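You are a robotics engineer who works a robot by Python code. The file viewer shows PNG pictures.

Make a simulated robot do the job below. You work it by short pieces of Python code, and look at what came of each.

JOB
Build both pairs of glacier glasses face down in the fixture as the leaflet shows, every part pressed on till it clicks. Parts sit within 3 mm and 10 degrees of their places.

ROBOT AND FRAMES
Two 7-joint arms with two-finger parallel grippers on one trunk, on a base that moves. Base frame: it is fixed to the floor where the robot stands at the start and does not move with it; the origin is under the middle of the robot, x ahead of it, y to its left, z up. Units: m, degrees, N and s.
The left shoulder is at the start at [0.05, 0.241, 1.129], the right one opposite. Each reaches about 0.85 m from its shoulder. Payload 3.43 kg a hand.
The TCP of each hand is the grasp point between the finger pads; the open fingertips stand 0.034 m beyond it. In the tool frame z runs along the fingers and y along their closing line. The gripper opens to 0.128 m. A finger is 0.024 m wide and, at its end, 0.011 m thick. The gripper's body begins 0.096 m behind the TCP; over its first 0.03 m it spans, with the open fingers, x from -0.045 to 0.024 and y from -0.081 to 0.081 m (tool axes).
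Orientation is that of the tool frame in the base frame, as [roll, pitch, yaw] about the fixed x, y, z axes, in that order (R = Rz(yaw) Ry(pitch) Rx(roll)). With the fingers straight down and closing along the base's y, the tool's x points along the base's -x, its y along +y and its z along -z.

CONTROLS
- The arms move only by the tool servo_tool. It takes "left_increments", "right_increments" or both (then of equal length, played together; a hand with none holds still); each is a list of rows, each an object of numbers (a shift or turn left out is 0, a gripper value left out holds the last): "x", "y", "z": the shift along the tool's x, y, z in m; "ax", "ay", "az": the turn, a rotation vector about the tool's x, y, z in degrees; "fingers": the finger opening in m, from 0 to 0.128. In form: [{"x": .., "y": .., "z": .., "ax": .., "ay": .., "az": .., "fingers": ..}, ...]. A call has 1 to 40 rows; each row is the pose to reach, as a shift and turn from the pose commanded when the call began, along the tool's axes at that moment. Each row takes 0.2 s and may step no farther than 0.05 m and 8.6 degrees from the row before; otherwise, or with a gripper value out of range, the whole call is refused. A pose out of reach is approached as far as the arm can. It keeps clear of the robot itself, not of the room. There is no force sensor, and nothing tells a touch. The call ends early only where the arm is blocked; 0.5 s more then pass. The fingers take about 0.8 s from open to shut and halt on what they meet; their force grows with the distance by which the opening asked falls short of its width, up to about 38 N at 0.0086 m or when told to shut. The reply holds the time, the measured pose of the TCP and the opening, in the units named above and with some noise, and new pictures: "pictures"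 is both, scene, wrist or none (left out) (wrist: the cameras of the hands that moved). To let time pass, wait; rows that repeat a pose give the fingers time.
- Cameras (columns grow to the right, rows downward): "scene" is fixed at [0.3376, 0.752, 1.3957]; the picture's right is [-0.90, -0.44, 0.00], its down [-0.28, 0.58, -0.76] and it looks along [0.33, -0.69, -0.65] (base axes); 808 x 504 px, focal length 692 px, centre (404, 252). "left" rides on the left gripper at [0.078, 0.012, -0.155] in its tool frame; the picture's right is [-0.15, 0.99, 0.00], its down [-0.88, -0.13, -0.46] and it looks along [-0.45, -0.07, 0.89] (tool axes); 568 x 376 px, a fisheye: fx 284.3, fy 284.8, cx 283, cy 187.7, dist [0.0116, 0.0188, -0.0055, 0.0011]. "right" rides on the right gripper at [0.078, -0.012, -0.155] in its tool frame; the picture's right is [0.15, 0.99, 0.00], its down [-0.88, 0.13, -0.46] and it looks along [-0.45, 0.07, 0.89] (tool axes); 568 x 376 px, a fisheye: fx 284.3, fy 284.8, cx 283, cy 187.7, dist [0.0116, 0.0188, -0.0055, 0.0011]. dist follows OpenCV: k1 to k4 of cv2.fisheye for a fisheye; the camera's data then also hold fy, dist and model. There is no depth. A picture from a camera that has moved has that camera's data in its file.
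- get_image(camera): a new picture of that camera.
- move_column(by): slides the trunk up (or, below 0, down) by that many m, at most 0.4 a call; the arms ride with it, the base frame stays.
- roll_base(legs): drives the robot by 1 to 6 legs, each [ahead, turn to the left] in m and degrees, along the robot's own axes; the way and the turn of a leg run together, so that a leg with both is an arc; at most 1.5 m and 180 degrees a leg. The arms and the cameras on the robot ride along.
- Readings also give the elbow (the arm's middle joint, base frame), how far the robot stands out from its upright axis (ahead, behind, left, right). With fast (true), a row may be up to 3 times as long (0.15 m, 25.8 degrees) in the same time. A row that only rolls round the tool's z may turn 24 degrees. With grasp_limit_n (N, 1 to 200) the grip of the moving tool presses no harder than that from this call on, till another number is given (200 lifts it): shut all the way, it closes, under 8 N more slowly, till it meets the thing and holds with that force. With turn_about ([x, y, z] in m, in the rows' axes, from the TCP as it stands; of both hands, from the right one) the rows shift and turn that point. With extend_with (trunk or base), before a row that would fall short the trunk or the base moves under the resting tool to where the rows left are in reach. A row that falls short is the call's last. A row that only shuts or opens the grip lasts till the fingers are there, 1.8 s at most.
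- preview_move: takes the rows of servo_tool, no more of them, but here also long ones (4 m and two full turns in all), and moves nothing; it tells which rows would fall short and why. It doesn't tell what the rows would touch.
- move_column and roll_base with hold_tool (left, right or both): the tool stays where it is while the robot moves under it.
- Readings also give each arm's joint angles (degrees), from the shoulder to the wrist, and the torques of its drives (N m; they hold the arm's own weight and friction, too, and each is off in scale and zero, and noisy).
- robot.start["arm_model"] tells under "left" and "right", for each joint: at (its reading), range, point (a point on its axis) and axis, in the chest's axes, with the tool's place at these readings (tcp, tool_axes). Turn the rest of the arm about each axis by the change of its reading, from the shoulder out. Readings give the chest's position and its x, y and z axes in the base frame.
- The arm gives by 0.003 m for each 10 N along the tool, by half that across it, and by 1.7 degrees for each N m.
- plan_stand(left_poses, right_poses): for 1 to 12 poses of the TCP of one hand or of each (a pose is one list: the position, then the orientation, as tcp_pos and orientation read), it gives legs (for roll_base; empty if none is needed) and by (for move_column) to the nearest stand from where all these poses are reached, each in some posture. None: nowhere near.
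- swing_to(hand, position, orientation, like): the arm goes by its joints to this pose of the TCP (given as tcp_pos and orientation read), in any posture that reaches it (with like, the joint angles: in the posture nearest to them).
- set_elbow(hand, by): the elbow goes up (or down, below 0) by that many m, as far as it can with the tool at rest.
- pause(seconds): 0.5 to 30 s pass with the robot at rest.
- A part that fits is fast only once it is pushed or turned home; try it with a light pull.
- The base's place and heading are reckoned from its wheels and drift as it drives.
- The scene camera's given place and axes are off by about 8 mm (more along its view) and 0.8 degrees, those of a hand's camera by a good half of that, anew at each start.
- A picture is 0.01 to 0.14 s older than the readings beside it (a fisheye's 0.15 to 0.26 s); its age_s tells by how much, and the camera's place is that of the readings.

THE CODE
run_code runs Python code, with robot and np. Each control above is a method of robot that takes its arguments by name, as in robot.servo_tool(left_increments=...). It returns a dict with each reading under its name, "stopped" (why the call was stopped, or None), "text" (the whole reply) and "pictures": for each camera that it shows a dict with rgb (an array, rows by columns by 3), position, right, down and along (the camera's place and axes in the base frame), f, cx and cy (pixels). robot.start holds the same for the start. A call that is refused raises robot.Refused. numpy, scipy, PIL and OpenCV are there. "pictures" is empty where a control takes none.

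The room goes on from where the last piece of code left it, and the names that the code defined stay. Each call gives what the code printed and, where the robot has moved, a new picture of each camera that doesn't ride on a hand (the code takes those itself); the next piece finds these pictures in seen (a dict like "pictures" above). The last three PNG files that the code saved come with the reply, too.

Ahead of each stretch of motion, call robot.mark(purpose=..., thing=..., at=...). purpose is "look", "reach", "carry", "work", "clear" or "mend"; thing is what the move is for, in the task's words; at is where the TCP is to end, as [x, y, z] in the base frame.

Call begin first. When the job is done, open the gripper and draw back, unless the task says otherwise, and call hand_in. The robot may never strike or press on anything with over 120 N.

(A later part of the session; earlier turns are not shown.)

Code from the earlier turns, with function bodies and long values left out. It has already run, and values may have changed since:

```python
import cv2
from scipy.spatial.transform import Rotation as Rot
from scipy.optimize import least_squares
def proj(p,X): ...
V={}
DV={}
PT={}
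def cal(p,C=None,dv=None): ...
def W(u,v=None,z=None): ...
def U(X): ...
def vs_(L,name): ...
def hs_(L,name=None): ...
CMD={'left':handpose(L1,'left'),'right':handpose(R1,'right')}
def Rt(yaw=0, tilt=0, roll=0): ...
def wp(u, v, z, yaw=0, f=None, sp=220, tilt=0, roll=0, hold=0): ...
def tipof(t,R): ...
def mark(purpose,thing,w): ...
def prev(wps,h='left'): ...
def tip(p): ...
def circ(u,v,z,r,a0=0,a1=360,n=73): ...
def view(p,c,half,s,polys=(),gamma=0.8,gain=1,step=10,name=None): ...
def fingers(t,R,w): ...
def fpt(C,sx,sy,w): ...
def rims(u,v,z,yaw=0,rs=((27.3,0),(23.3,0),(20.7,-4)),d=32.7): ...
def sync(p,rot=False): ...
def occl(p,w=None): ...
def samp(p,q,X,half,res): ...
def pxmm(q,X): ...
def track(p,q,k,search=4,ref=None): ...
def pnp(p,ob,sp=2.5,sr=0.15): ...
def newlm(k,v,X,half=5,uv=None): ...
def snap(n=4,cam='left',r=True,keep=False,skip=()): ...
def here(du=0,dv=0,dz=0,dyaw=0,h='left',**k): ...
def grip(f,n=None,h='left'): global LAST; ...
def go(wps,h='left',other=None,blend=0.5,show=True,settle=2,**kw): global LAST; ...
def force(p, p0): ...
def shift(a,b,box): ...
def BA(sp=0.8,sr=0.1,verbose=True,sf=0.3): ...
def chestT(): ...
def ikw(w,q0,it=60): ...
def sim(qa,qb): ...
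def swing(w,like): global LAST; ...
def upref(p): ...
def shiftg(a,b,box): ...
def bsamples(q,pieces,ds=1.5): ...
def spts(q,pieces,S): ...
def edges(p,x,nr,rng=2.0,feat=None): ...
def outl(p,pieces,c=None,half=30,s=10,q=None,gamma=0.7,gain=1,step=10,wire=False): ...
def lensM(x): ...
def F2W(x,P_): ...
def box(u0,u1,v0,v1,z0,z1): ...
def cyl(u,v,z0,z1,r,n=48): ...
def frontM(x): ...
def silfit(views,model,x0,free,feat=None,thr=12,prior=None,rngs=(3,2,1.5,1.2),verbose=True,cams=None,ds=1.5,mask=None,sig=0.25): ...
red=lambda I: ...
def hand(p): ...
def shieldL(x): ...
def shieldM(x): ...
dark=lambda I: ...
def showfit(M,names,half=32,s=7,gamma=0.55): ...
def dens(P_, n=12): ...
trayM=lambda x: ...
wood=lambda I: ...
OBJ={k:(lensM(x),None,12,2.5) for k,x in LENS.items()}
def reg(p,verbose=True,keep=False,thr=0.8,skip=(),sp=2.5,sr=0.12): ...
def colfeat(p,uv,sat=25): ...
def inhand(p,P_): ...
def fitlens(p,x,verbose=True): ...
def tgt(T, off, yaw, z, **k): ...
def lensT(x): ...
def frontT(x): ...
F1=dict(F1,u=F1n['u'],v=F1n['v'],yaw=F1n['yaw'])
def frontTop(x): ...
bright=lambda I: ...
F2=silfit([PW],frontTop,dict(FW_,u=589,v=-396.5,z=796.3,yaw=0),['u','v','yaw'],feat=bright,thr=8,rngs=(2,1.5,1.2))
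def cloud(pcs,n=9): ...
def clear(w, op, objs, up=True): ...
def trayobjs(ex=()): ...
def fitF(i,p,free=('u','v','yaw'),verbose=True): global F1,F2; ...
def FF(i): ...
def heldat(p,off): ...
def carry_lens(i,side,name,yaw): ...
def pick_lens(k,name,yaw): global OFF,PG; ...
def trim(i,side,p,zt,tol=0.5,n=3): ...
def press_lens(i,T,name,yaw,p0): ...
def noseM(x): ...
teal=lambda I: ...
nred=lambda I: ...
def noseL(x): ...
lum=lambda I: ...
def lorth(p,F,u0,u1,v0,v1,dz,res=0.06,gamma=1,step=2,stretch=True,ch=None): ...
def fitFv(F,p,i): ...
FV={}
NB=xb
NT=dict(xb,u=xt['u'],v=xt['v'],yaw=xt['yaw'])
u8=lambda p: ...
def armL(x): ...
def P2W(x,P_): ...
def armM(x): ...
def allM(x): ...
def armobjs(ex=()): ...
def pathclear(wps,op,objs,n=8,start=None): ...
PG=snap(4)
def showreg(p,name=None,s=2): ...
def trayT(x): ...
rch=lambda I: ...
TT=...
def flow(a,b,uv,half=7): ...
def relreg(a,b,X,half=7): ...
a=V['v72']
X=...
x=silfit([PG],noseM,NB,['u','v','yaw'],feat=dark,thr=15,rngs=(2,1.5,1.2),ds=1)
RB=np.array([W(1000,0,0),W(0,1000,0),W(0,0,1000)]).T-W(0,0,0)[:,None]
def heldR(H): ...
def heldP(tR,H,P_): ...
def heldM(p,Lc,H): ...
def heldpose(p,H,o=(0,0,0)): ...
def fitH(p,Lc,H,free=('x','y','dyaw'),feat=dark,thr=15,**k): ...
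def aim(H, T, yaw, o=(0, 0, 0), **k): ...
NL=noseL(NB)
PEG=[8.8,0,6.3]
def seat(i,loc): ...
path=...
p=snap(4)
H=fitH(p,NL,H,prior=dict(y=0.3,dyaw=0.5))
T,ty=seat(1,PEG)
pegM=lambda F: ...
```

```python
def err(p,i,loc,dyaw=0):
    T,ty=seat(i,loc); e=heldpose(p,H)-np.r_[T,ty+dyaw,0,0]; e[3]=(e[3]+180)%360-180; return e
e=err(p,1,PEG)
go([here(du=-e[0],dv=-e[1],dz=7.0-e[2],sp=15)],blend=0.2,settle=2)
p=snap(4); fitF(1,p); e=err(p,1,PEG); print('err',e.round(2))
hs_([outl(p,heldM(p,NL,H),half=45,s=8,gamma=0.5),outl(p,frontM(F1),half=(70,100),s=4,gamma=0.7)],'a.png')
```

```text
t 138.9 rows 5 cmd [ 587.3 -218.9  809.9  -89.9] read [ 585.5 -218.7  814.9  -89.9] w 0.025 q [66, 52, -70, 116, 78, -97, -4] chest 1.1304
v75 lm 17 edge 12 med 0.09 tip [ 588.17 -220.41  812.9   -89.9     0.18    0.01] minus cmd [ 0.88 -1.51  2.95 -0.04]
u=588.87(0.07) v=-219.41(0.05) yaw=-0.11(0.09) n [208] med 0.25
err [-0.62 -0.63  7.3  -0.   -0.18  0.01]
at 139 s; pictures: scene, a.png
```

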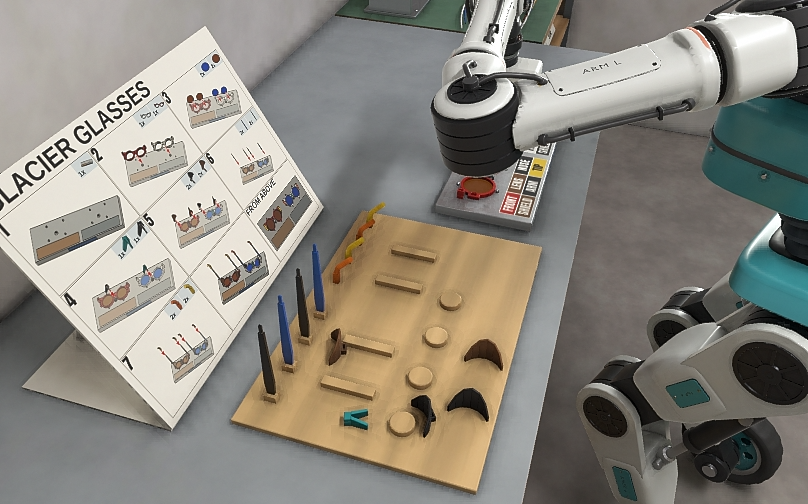

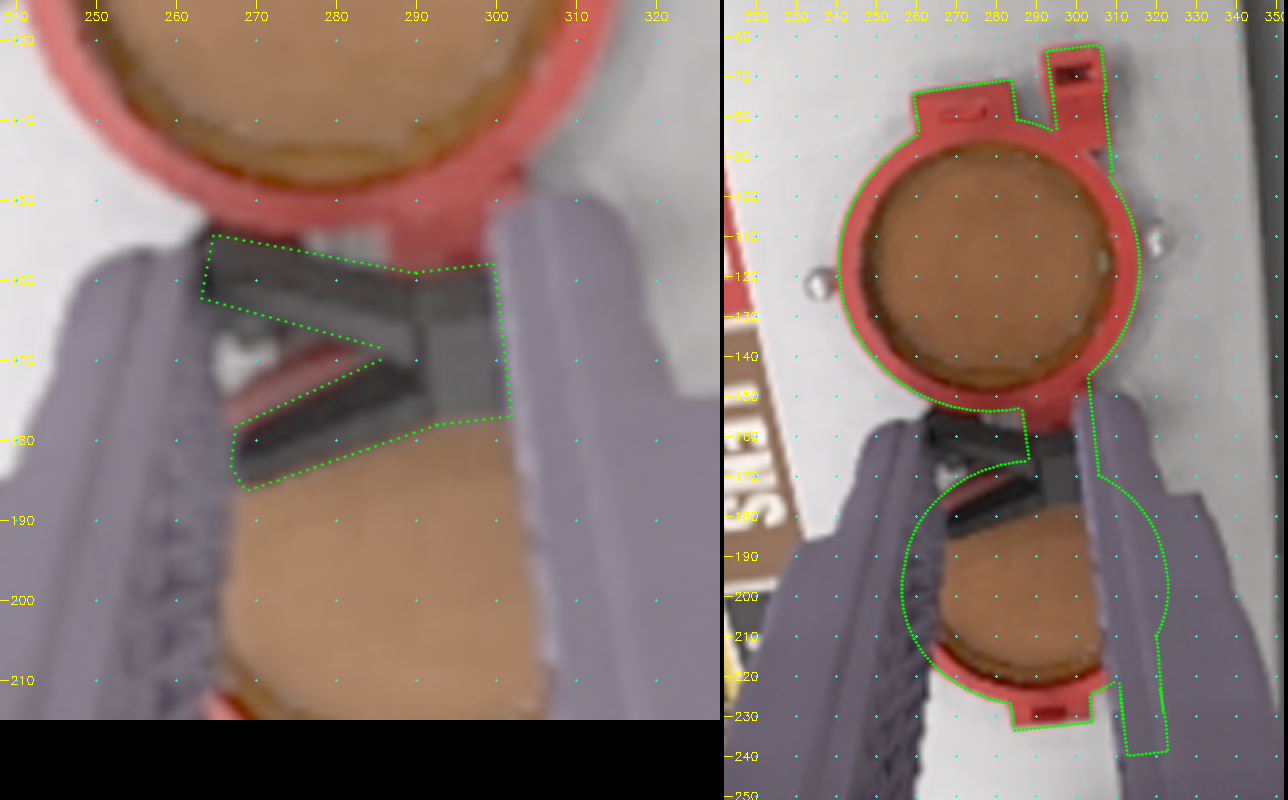

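```python
go([here(du=0.5,dv=0.65,dz=-1.4,sp=8)],blend=0.1,settle=2)
p=snap(4); fitF(1,p); e=err(p,1,PEG); print('err',e.round(2))
```

```text
t 139.8 rows 4 cmd [ 587.8 -218.3  808.5  -89.9] read [ 586.4 -217.8  814.   -89.9] w 0.025 q [66, 53, -70, 116, 78, -96, -4] chest 1.1304
v76 lm 17 edge 14 med 0.09 tip [ 589.09 -219.34  812.07  -89.86    0.25   -0.06] minus cmd [ 1.31 -1.08  3.52  0.  ]
u=588.81(0.06) v=-219.37(0.05) yaw=-0.15(0.08) n [204] med 0.26
err [ 0.36  0.41  6.48  0.08 -0.25 -0.06]
at 140 s; pictures: scene
```

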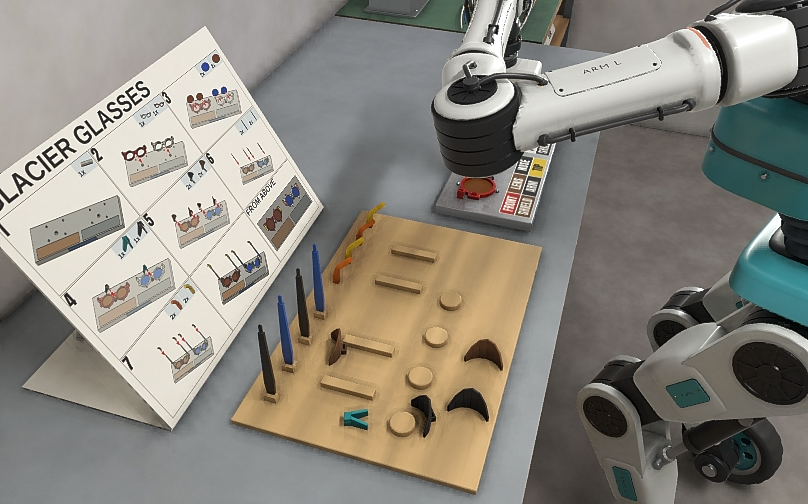

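```python
P0=p
mark("work","black nose piece: press home",here(dz=-6.5-3.5))
go([here(du=-0.15,dv=-0.2,dz=-6.5,sp=10)],blend=0.1,settle=2)
p=snap(4); fitF(1,p); H2=fitH(p,NL,H,prior=dict(y=0.3,dyaw=0.5)); e=err(p,1,PEG); print('err',e.round(2),'force',force(p,P0))
hs_([outl(p,heldM(p,NL,H),half=45,s=8,gamma=0.5),outl(p,frontM(F1),half=(70,100),s=4,gamma=0.7)],'a.png')
```

```text
t 141.1 rows 6 cmd [ 587.6 -218.5  802.   -89.9] read [ 585.8 -216.9  807.2  -89.9] w 0.025 q [65, 53, -70, 116, 77, -96, -4] chest 1.1305
v77 lm 17 edge 13 med 0.09 tip [ 588.06 -219.18  805.84  -89.87    0.24   -0.08] minus cmd [ 0.42 -0.73  3.79 -0.02]
u=588.36(0.06) v=-218.92(0.05) yaw=-0.16(0.08) n [202] med 0.28
x=0.32(0.23) y=8.85(0.28) dyaw=89.83(0.49) n [10] med 0.09
err [-0.22  0.12  0.25  0.07 -0.24 -0.08] force [-0.6  0.4 -2.1]
at 141 s; pictures: scene, a.png
```

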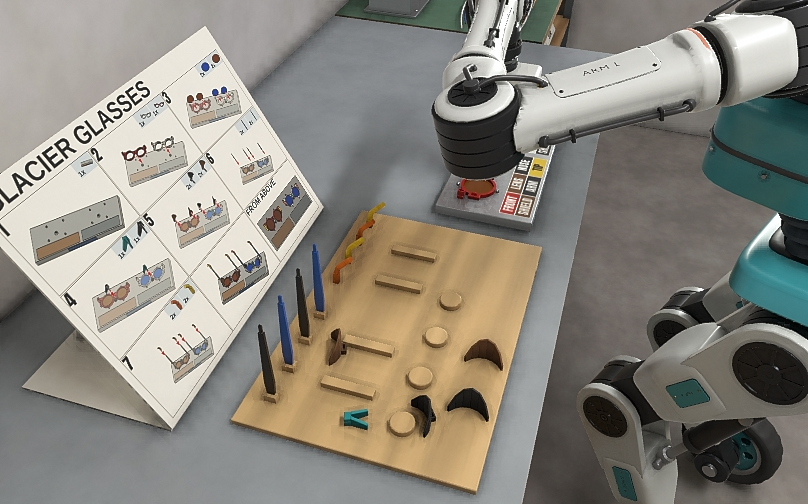

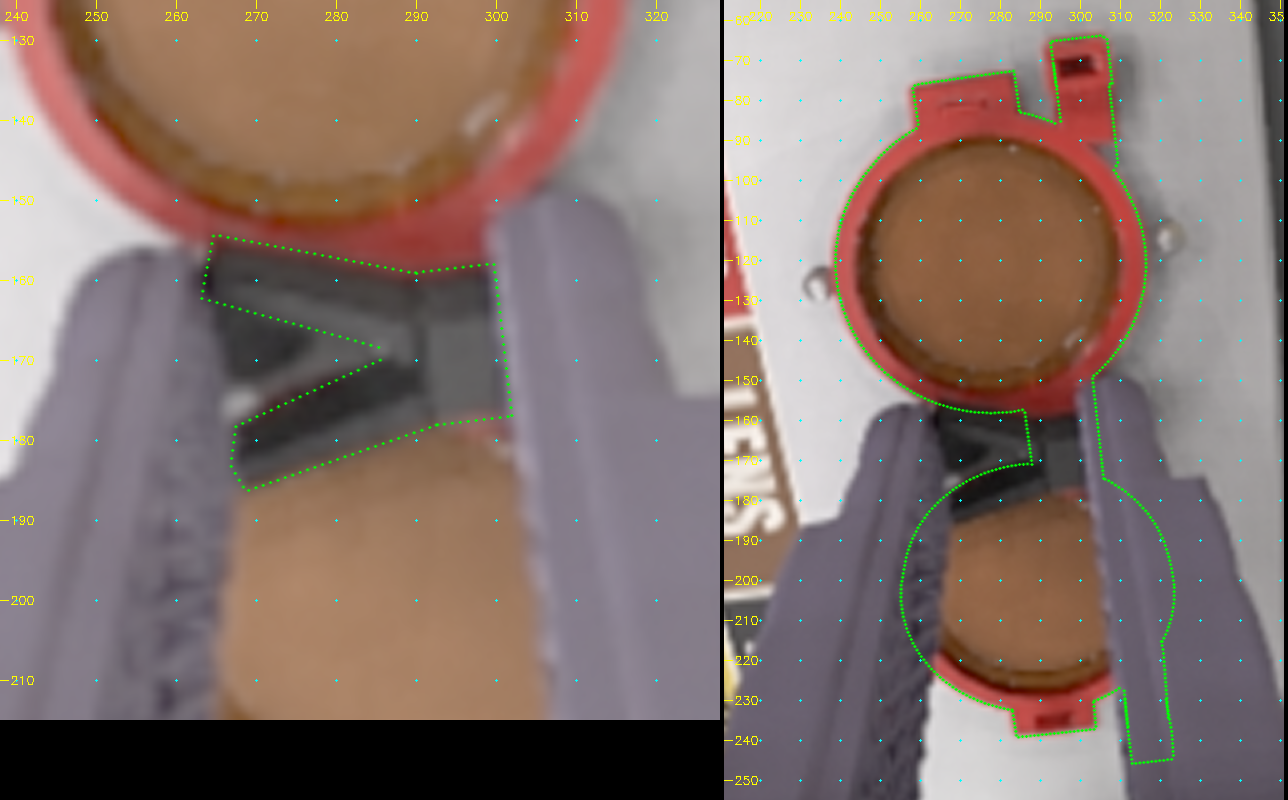

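```python
PS=p
go([here(dz=-13,sp=22)],blend=0.2,settle=1)
pa=snap(4); fitF(1,pa); print('err',err(pa,1,PEG).round(2),'force',force(pa,P0))
mark("work","black nose piece: light pull",here(dz=16))
go([here(dz=15.0,sp=25)],blend=0.2,settle=2)
pb=snap(4); print('err',err(pb,1,PEG).round(2),'force',force(pb,P0))
x=silfit([pb],frontT,dict(F1,rx=0,ry=0),['u','v','z','yaw','rx','ry'],feat=red,thr=25,rngs=(3,2,1.2))
hs_([view(q_,(285,165),(60,105),4,gamma=0.7) for q_ in(PS,pa,pb)],'a.png')
for q_ in (pa,pb): print(flow(PS,q_,[(299,70),(293,235),(280,158),(291,165),(235,126),(322,114)])-[(299,70),(293,235),(280,158),(291,165),(235,126),(322,114)])
```

```text
t 142.2 rows 5 cmd [ 587.6 -218.5  789.   -89.9] read [ 586.  -216.9  807.1  -89.9] w 0.025 q [65, 53, -70, 116, 76, -96, -5] chest 1.1298
v78 lm 17 edge 12 med 0.07 tip [ 588.08 -219.19  805.99  -89.88    0.31   -0.4 ] minus cmd [ 0.44 -0.73 16.94 -0.02]
u=588.34(0.06) v=-218.96(0.05) yaw=-0.19(0.08) n [200] med 0.29
err [-0.16  0.16  0.45  0.1  -0.31 -0.41] force [  1.1  -1.3 -28.2]
t 143.5 rows 6 cmd [ 587.6 -218.5  804.   -89.9] read [ 586.  -219.2  809.   -89.9] w 0.025 q [65, 53, -70, 116, 77, -96, -5] chest 1.1295
v79 lm 17 edge 17 med 0.08 tip [ 588.44 -218.97  806.26  -89.9     0.17    0.06] minus cmd [ 0.81 -0.52  2.21 -0.04]
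err [ 0.18  0.37  0.65  0.07 -0.17  0.06] force [-0.2 -0.2  0.9]
u=588.67(0.07) v=-218.65(0.07) z=797.41(0.24) yaw=-0.24(0.09) rx=1.14(0.20) ry=0.96(0.65) n [202] med 0.29
[[-0.0592  0.0839]
 [-0.0436 -0.0947]
 [-0.3882 -0.0222]
 [-0.004  -0.118 ]
 [-0.04    0.0126]
 [-0.0247  0.0654]]
[[-0.127  -0.016 ]
 [-0.0653 -0.0429]
 [-0.1261 -0.244 ]
 [ 0.0663 -0.1585]
 [-0.3692  0.2476]
 [-0.3822  0.3414]]
at 144 s; pictures: scene, a.png
```

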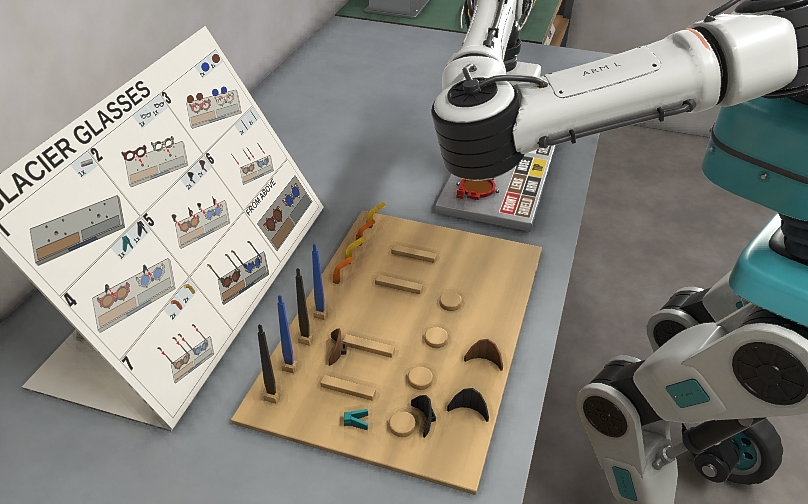

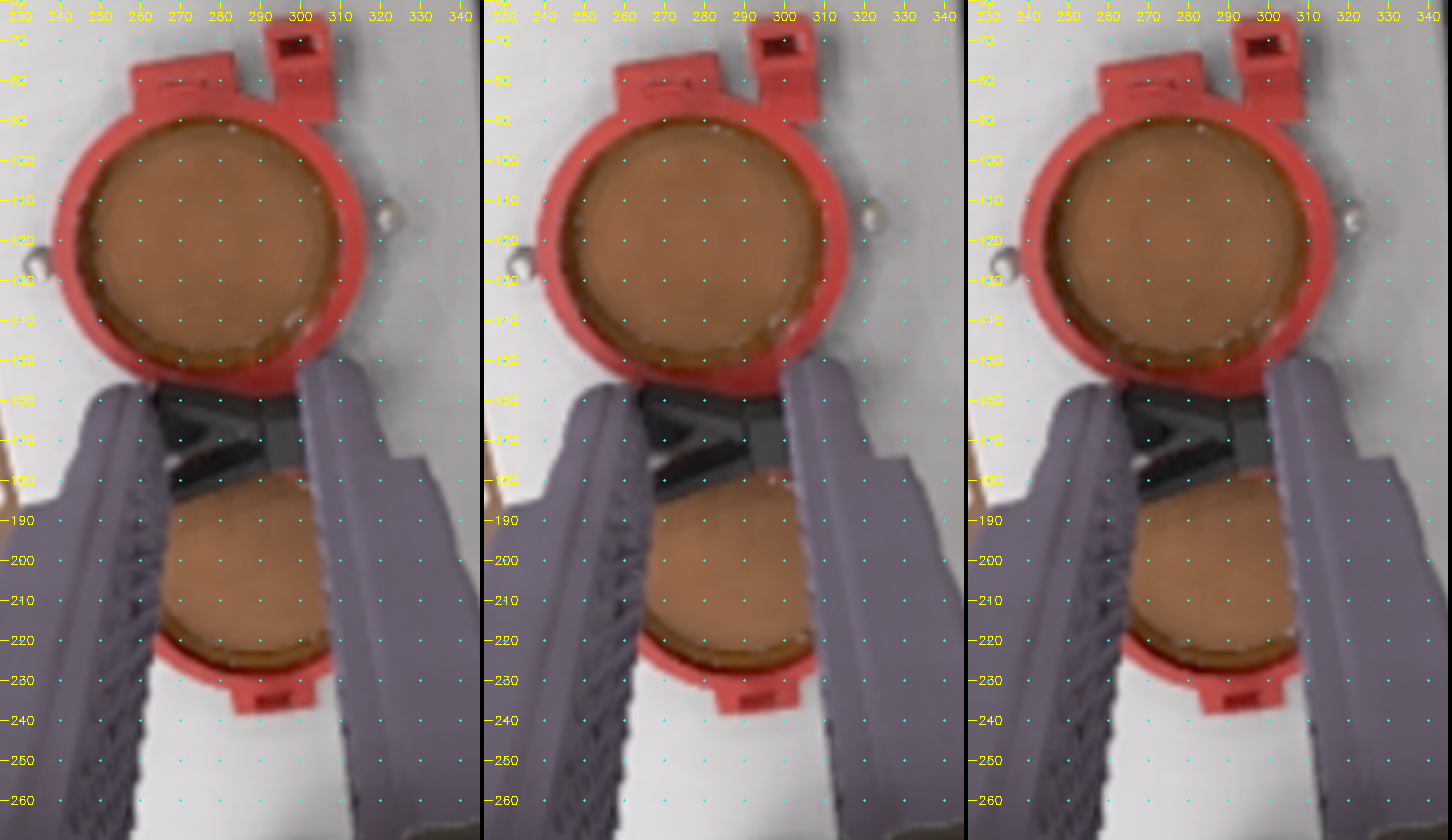

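```python
go([here(dz=2.5,sp=10)],blend=0.1,settle=2)
pb=snap(4); print('err',err(pb,1,PEG).round(2),'force',force(pb,P0))
x=silfit([pb],frontT,dict(F1,rx=0,ry=0),['u','v','z','yaw','rx','ry'],feat=red,thr=25,rngs=(3,2,1.2))
hs_([view(q_,(285,165),(60,105),4,gamma=0.7) for q_ in(PS,pb)],'a.png')
pts=np.array([(299,70),(293,235),(280,158),(291,165),(235,126),(322,114)]); print(flow(PS,pb,pts)-pts)
```

```text
t 144.4 rows 4 cmd [ 587.6 -218.5  806.5  -89.9] read [ 584.9 -218.4  811.4  -89.9] w 0.025 q [66, 53, -70, 116, 77, -96, -4] chest 1.1296
v80 lm 17 edge 14 med 0.09 tip [ 588.11 -219.14  809.2   -89.9     0.17    0.01] minus cmd [ 0.47 -0.68  2.65 -0.05]
err [-0.15  0.21  3.59  0.07 -0.17  0.01] force [-0.3 -0.2  0.8]
u=588.55(0.07) v=-218.59(0.08) z=801.52(0.24) yaw=-0.42(0.09) rx=1.81(0.19) ry=-0.82(0.60) n [203] med 0.22
[[-0.0629  0.1045]
 [-0.0512 -0.1835]
 [-1.593  -0.3908]
 [-0.2144  0.2932]
 [ 0.4811 -1.1547]
 [-0.4481 -0.6564]]
at 144 s; pictures: scene, a.png
```

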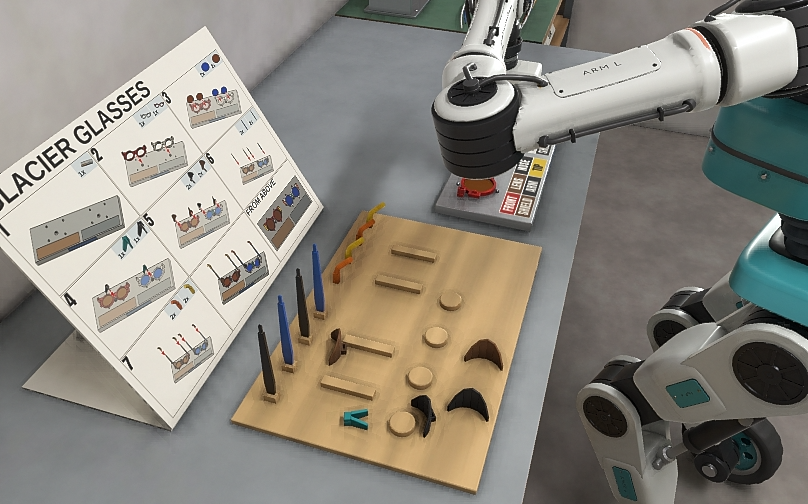

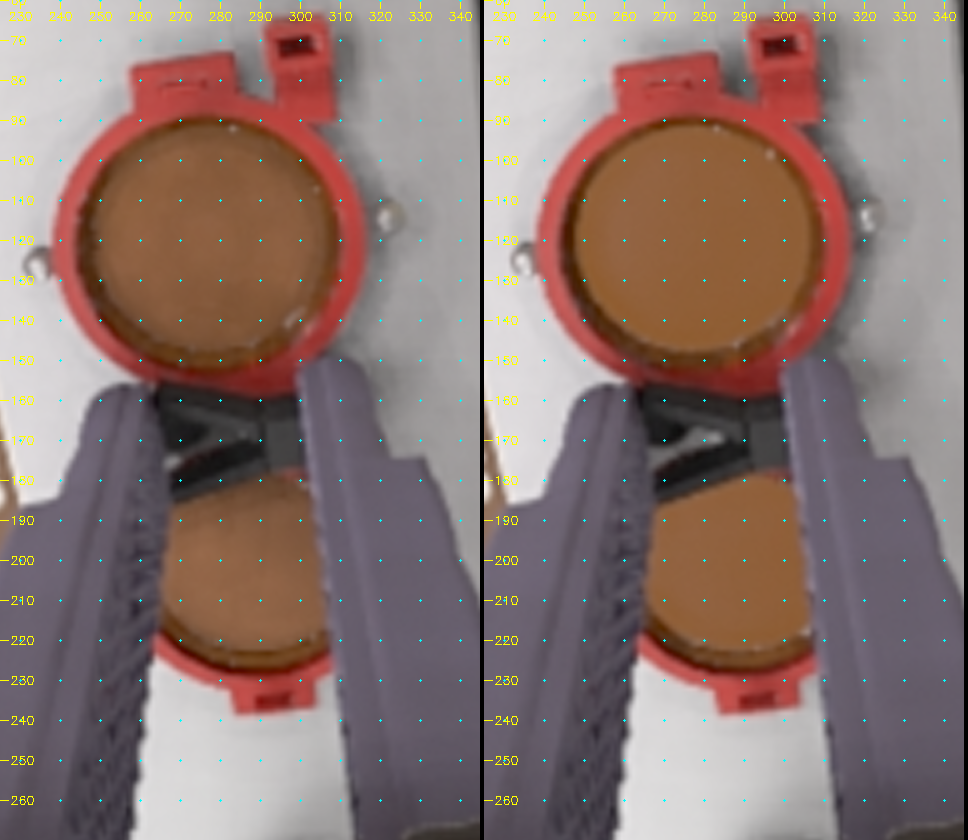

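```python
mark("work","black nose piece: set the front back down",here(dz=-5.5))
go([here(du=0.4,dv=0.4,dz=-5.7,sp=14)],blend=0.2,settle=1,show=False)
mark("clear","black nose piece",here(dz=25))
grip(34,200)
p=snap(3); fitF(1,p); print(force(p,P0))
sync(p)
G=U(F2W(NT,[-9.13,0,0])); yw=NT['yaw']-90
print(clear(wp(G[0],G[1],788.5,yw),34,{**trayobjs(),**armobjs()}))
mark("reach","teal nose piece",wp(G[0],G[1],788.5,yw))
go([here(dz=28,sp=100),wp(600,130,850,-75),wp(G[0],G[1],832,yw),wp(G[0],G[1],803,yw,sp=70)],settle=2)
p=snap(4); x=silfit([p],noseM,NT,['u','v','yaw'],feat=lum,thr=12,rngs=(2,1.5,1.2),ds=1); print(inhand(p,F2W(NT,[-9.13,0,0]))); showreg(p,'a.png');
```

```text
t 146.3 w 0.0338 
v81 lm 16 edge 18 med 0.10 tip [ 588.93 -218.01  802.32  -89.94   -0.21   -0.11] minus cmd [ 0.9   0.04  1.48 -0.08]
u=589.30(0.05) v=-219.03(0.06) yaw=-0.25(0.06) n [229] med 0.34
[ 0.7 -1.1  0.2]
{'nt': 4.3}
t 150.4 rows 20 cmd [613.5 272.2 803.  -70.4] read [610.4 273.7 805.  -70.5] w 0.0338 q [62, 111, -84, 86, 102, -70, -71] chest 1.1279
v82 lm 1 edge 403 med 0.22 tip [613.07 271.57 803.05 -70.72   0.09   0.08] minus cmd [-0.39 -0.59  0.05 -0.29]
u=622.09(0.09) v=275.15(0.10) yaw=19.96(0.38) n [91] med 0.18
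[ 0.4583  0.5886 17.5451]
k1 65 mean -0.06 med|.| 0.22; k2 75 mean -0.03 med|.| 0.15; b1 56 mean -0.04 med|.| 0.18; b2 10 mean -0.02 med|.| 0.36; tray 101 mean 0.13 med|.| 0.31; nt 44 mean -0.00 med|.| 0.18; arm1 44 mean 0.00 med|.| 0.16; arm2 10 mean 0.06 med|.| 0.16;
at 150 s; pictures: scene, a.png
```

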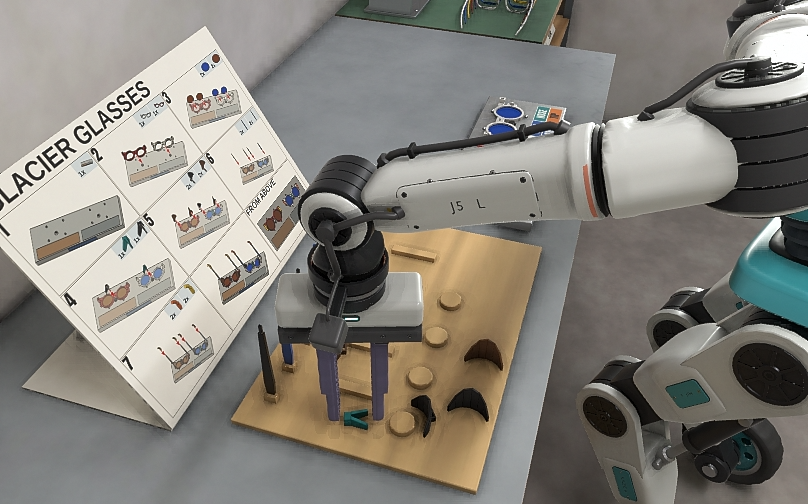

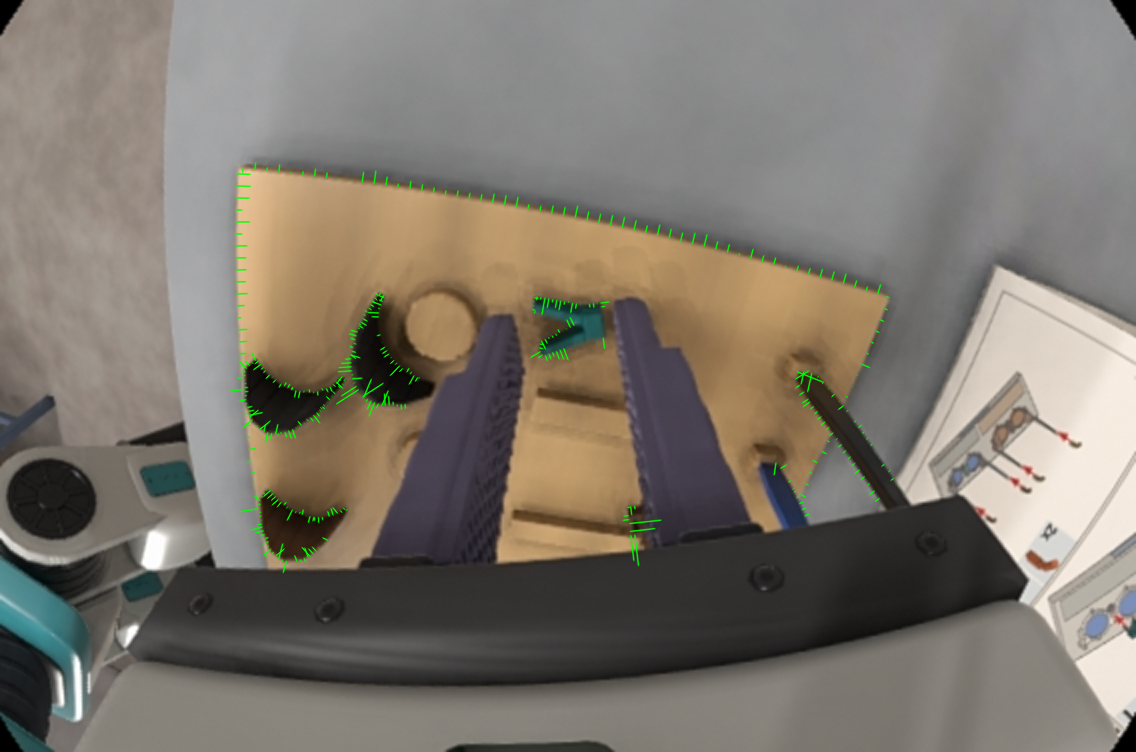

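```python
sync(p)
go([wp(G[0],G[1],789.2,yw,sp=25,f=31)],blend=0.2,settle=2)
p=snap(3); print(inhand(p,F2W(NT,[-9.13,0,0])))
z=tip(p)[2]
if 786.6<z<790.5:
    r=grip(0,30); OBJ.pop('nt'); PG=snap(4)
    x=silfit([PG],noseM,NT,['u','v','yaw'],feat=nred,thr=15,rngs=(2,1.5,1.2),ds=1); print(inhand(PG,F2W(x,[0,0,0])))
    hs_([outl(p,noseM(NT),half=40,s=8,gamma=0.7),outl(PG,noseM(x),half=40,s=8,gamma=0.7)],'a.png')
```

```text
t 151.7 rows 6 cmd [613.5 272.2 789.2 -70.4] read [611.5 272.6 792.8 -70.5] w 0.0308 q [61, 110, -86, 86, 102, -68, -72] chest 1.1279
v83 lm 1 edge 391 med 0.23 tip [613.58 271.85 789.63 -70.67   0.09  -0.01] minus cmd [ 0.13 -0.31  0.43 -0.24]
[ 0.3441 -0.0155  4.1333]
t 152.5 w 0.0248 
v84 lm 1 edge 356 med 0.22 tip [613.49 271.67 789.63 -70.69   0.1   -0.  ] minus cmd [ 0.03 -0.5   0.43 -0.26]
u=622.24(0.18) v=274.32(0.11) yaw=18.76(0.40) n [76] med 0.15
[-0.3851  9.1272  4.1287]
at 153 s; pictures: scene, a.png
```

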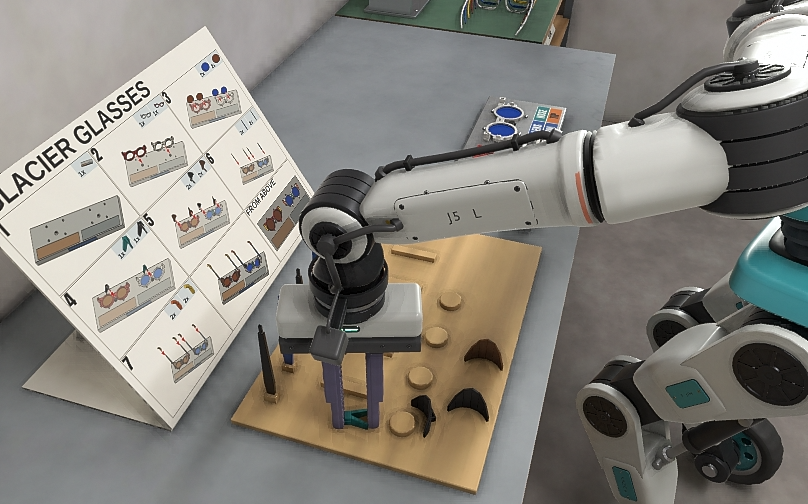

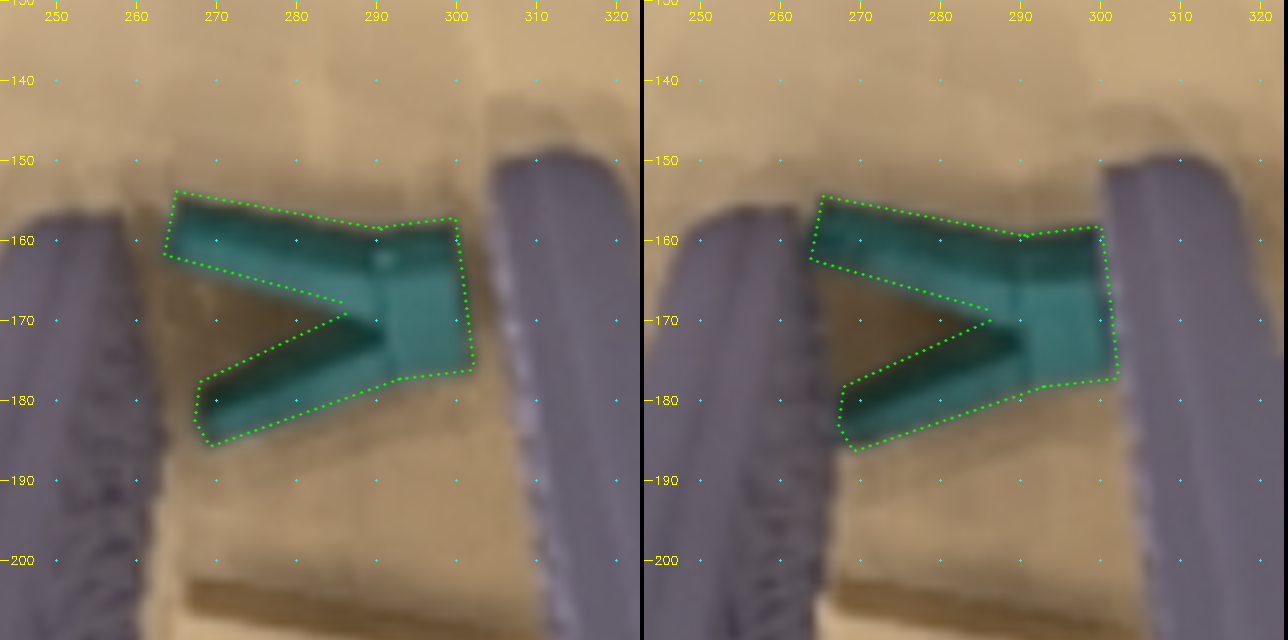

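```python
H=dict(x=-0.3,y=9.05,z=3.9,dyaw=89.8); H=fitH(PG,NL,H,feat=nred,prior=dict(y=0.3,dyaw=0.5))
T,ty=seat(2,PEG); sync(PG)
mark("carry","teal nose piece",aim(H,T,ty))
go([here(dz=30,sp=100),wp(605,180,845,-75),aim(H,T+[-1,0.5,35],ty),aim(H,T+[-1,0.5,9],ty,sp=55)],settle=2)
p=snap(4); fitF(2,p); H=fitH(p,NL,H,feat=nred,prior=dict(y=0.3,dyaw=0.5)); e=err(p,2,PEG); print('err',e.round(2))
a=outl(p,heldM(p,NL,H),half=45,s=8,gamma=0.8); b=outl(p,pegM(F2),half=45,s=8,gamma=1.5)
go([here(du=-0.8*e[0],dv=-0.9*e[1],dz=6.3-e[2],sp=15)],blend=0.2,settle=2)
p=snap(4); fitF(2,p); e=err(p,2,PEG); print('err',e.round(2))
hs_([a,b,outl(p,frontTop(F2),half=(50,90),s=4,gamma=1)],'a.png')
```

```text
x=-0.26(0.09) y=9.05(0.16) dyaw=89.60(0.31) n [77] med 0.15
t 157.4 rows 24 cmd [ 587.9 -396.4  815.5  -89.2] read [ 585.4 -394.6  818.2  -89. ] w 0.0248 q [74, 20, -75, 89, 74, -98, 2] chest 1.1298
v85 lm 20 edge 0 med 0.06 tip [ 588.06 -394.55  816.56  -89.01    0.11   -0.29] minus cmd [0.13 1.86 1.06 0.15]
u=589.34(0.07) v=-397.20(0.05) yaw=0.34(0.09) n [207] med 0.17
x=-0.28(0.12) y=9.06(0.25) dyaw=89.50(0.38) n [31] med 0.16
err [-1.    2.46 10.11  0.14 -0.1  -0.29]
t 158.5 rows 5 cmd [ 588.7 -398.6  811.7  -89.2] read [ 585.6 -394.5  814.5  -89. ] w 0.0248 q [73, 20, -75, 88, 74, -98, 2] chest 1.1298
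v86 lm 20 edge 0 med 0.06 tip [ 588.43 -396.    813.24  -89.01    0.14   -0.37] minus cmd [-0.3   2.63  1.55  0.15]
u=589.38(0.07) v=-397.17(0.05) yaw=0.36(0.09) n [208] med 0.16
err [-0.65  0.99  6.8   0.12 -0.13 -0.38]
at 159 s; pictures: scene, a.png
```

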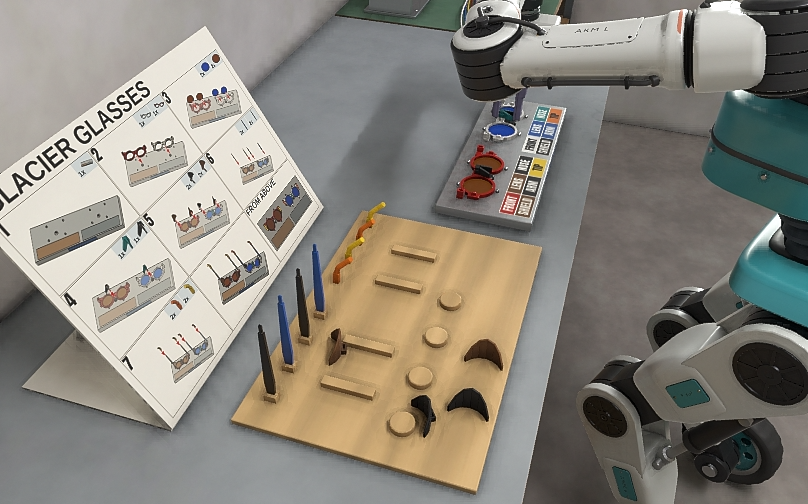

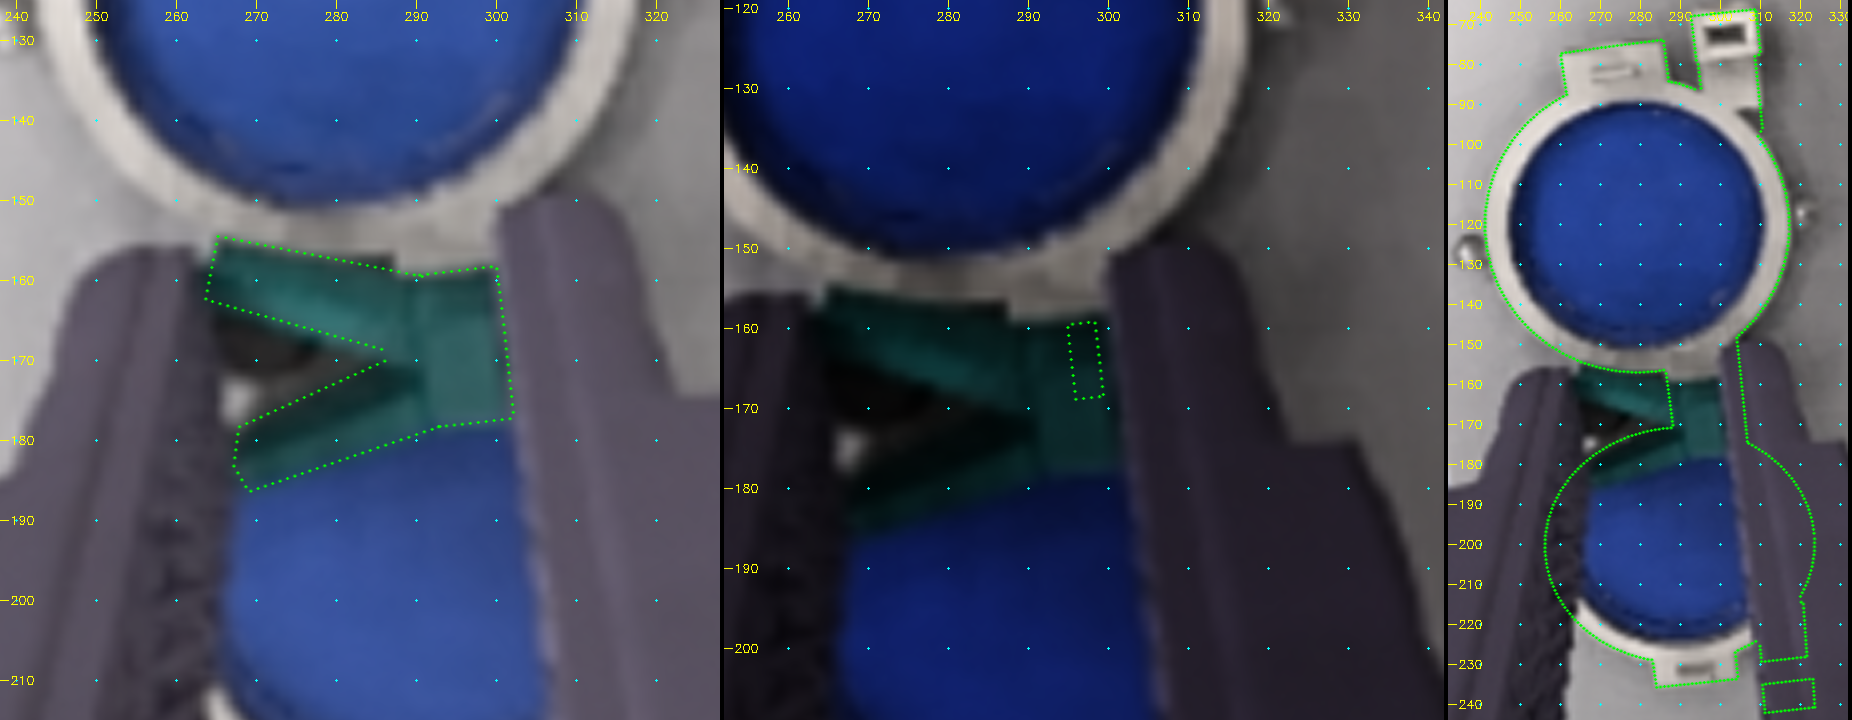

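```python
go([here(du=0.55,dv=-0.85,dz=-1.0,sp=8)],blend=0.1,settle=2)
p=snap(4); fitF(2,p); e=err(p,2,PEG); print('err',e.round(2))
if np.abs(e[:2]).max()<0.55:
    P0=p; mark("work","teal nose piece: press home",here(dz=-e[2]))
    go([here(du=-0.5*e[0],dv=-0.5*e[1],dz=-e[2]-0.5,sp=10)],blend=0.1,settle=2)
    p=snap(4); fitF(2,p); e=err(p,2,PEG); print('err',e.round(2),'force',force(p,P0))
```

```text
t 159.4 rows 4 cmd [ 589.3 -399.5  810.7  -89.2] read [ 586.7 -396.7  814.4  -89. ] w 0.0248 q [73, 20, -75, 88, 74, -98, 2] chest 1.1298
v87 lm 19 edge 0 med 0.08 tip [ 588.93 -397.44  812.15  -89.04    0.1    -0.28] minus cmd [-0.35  2.04  1.46  0.12]
u=589.36(0.06) v=-397.28(0.05) yaw=0.35(0.08) n [216] med 0.18
err [-0.14 -0.35  5.69  0.11 -0.1  -0.28]
t 160.7 rows 6 cmd [ 589.3 -399.3  804.5  -89.2] read [ 586.8 -397.5  808.3  -89. ] w 0.0248 q [73, 20, -76, 88, 73, -97, 1] chest 1.1298
v88 lm 19 edge 0 med 0.08 tip [ 589.07 -398.28  806.61  -89.04    0.07   -0.22] minus cmd [-0.28  1.02  2.12  0.12]
u=589.28(0.06) v=-397.89(0.05) yaw=0.29(0.08) n [208] med 0.20
err [ 0.07 -0.57  0.15  0.17 -0.06 -0.22] force [ 1.  -2.  -1.7]
at 161 s; pictures: scene
```

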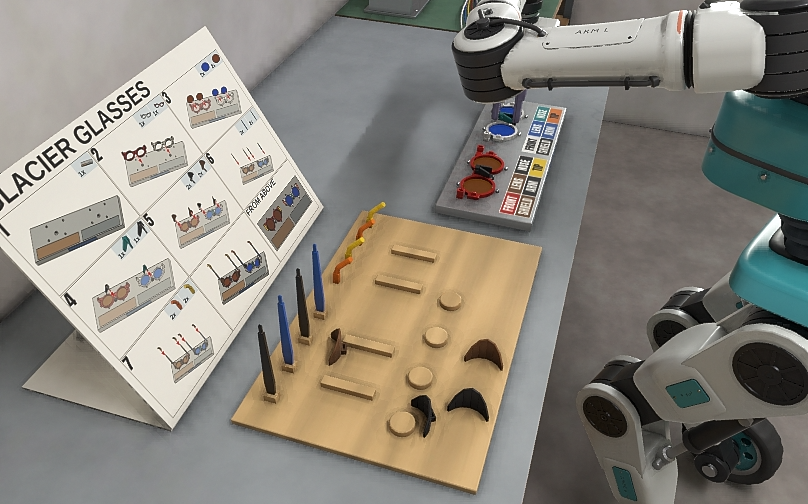

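```python
PS=p
go([here(dz=-13,sp=22)],blend=0.2,settle=1)
pa=snap(3); print('err',err(pa,2,PEG).round(2),'force',force(pa,P0))
mark("work","teal nose piece: light pull",here(dz=17))
go([here(dz=17.0,sp=25)],blend=0.2,settle=2)
pb=snap(4); print('err',err(pb,2,PEG).round(2),'force',force(pb,P0))
hs_([view(q_,(285,165),(60,105),4,gamma=0.9) for q_ in(PS,pa,pb)],'a.png')
pts=np.array([(301,74),(294,235),(275,84),(291,165),(235,128),(322,120)]); print((flow(PS,pb,pts)-pts).round(2).tolist())
```

```text
t 161.8 rows 5 cmd [ 589.3 -399.3  791.5  -89.2] read [ 586.8 -396.7  805.5  -88.9] w 0.0248 q [72, 20, -76, 87, 73, -97, 1] chest 1.1288
v89 lm 19 edge 0 med 0.07 tip [ 589.43 -398.2   805.68  -88.97    0.17   -0.18] minus cmd [ 0.08  1.1  14.18  0.19]
err [ 0.43 -0.49 -0.79  0.24 -0.17 -0.19] force [  2.7  -4.7 -24.2]
t 163.3 rows 7 cmd [ 589.3 -399.3  808.5  -89.2] read [ 587.8 -397.4  811.5  -89. ] w 0.0248 q [73, 20, -75, 87, 73, -98, 1] chest 1.1286
v90 lm 19 edge 0 med 0.07 tip [ 589.96 -397.68  810.23  -89.07    0.05   -0.09] minus cmd [0.62 1.62 1.73 0.09]
err [ 0.96  0.02  3.75  0.13 -0.05 -0.1 ] force [ 1.5 -3.3 -1.1]
[[-0.08, 0.39], [-0.39, 0.83], [0.36, 0.27], [0.14, 0.16], [-0.28, -0.22], [0.05, 0.45]]
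at 163 s; pictures: scene, a.png
```

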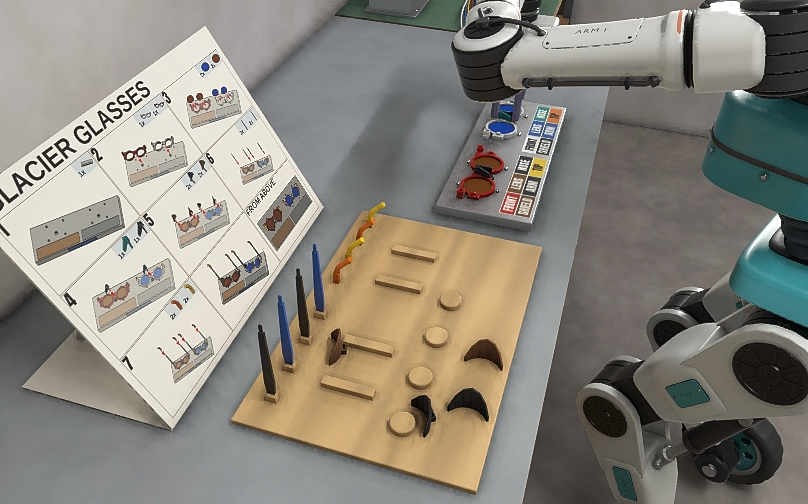

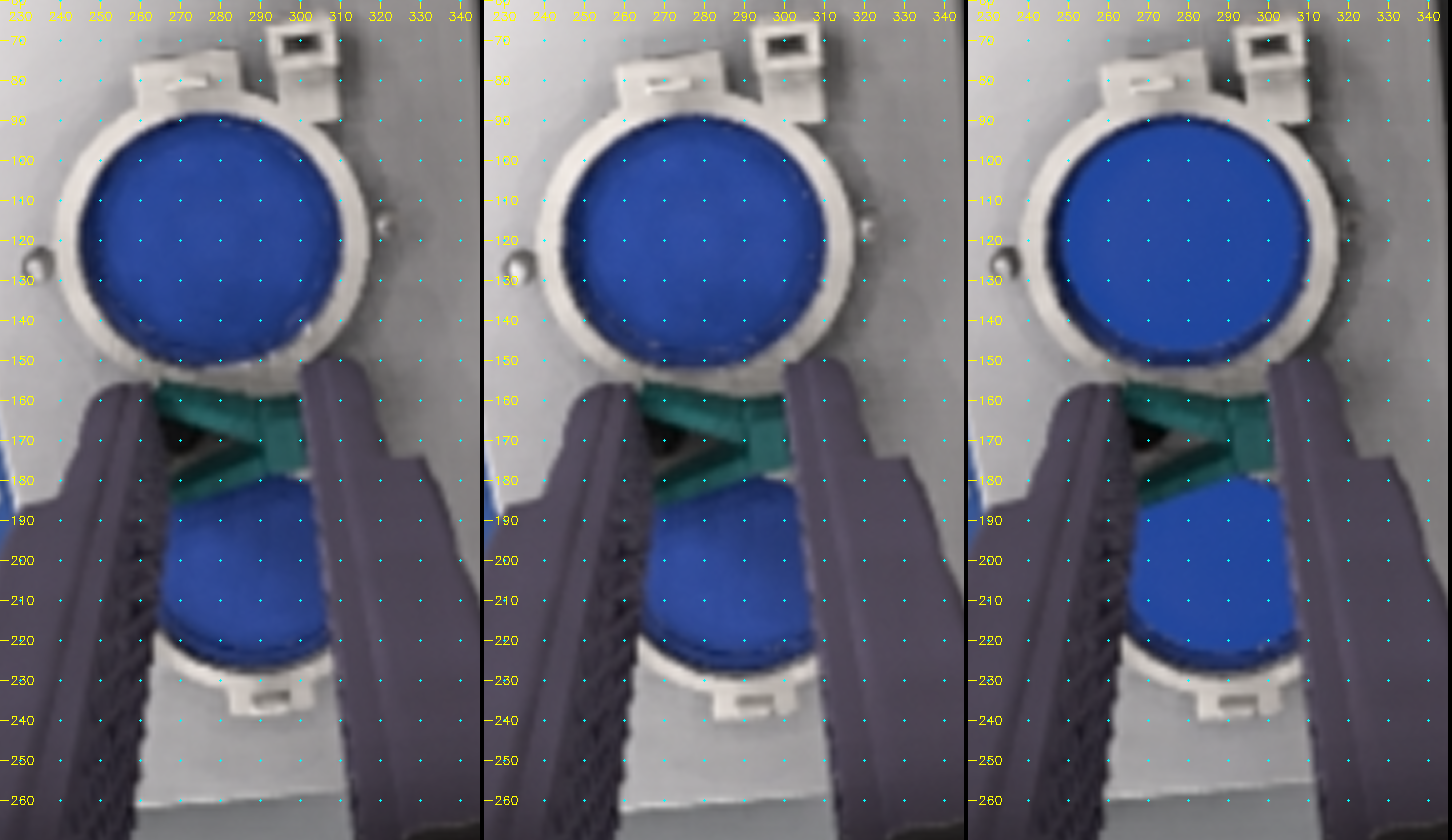

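```python
mark("work","teal nose piece: set the front back down",here(dz=-5))
go([here(du=-1.0,dv=-0.2,dz=-4.8,sp=12)],blend=0.2,settle=1,show=False)
mark("clear","teal nose piece",here(dz=25))
grip(34,200)
p=snap(4); fitF(2,p); print(force(p,P0)); PREL=p
for n in ('v85','v86','v87','v68','v49','v47',p['name']): FV[n]=fitFv(F2,V[n],2)
for n in ('v29','v26'): pass
L1_=[lorth(V[n],FV[n],-11,11,52,70,6.3,res=0.06) for n in ('v85','v87',p['name'],'v69','v49')]
L2_=[lorth(V[n],FV[n],-11,11,-70,-52,6.3,res=0.06) for n in ('v85','v87',p['name'],'v49','v29')]
for n in ('v85','v87',p['name'],'v69','v49','v29'): print(n,(U(cal(V[n])['position'])-U(F2W(FV[n],[0,0,6.3]))).round(0))
vs_([hs_(L1_),hs_(L2_)],'a.png')
```

```text
t 165.3 w 0.034 
v91 lm 17 edge 0 med 0.10 tip [ 588.04 -398.22  804.6   -89.13    0.06   -0.13] minus cmd [-0.3   1.29  0.91  0.03]
u=588.35(0.05) v=-398.08(0.05) yaw=0.06(0.06) n [238] med 0.17
[-0.9  1.7  1.4]
v85 [  9.  82. 201.]
v87 [ 10.  79. 196.]
v91 [ 10.  79. 189.]
v69 [-42.  36. 185.]
v49 [-61. -19. 185.]
v29 [-79.  13. 182.]
at 165 s; pictures: scene, a.png
```

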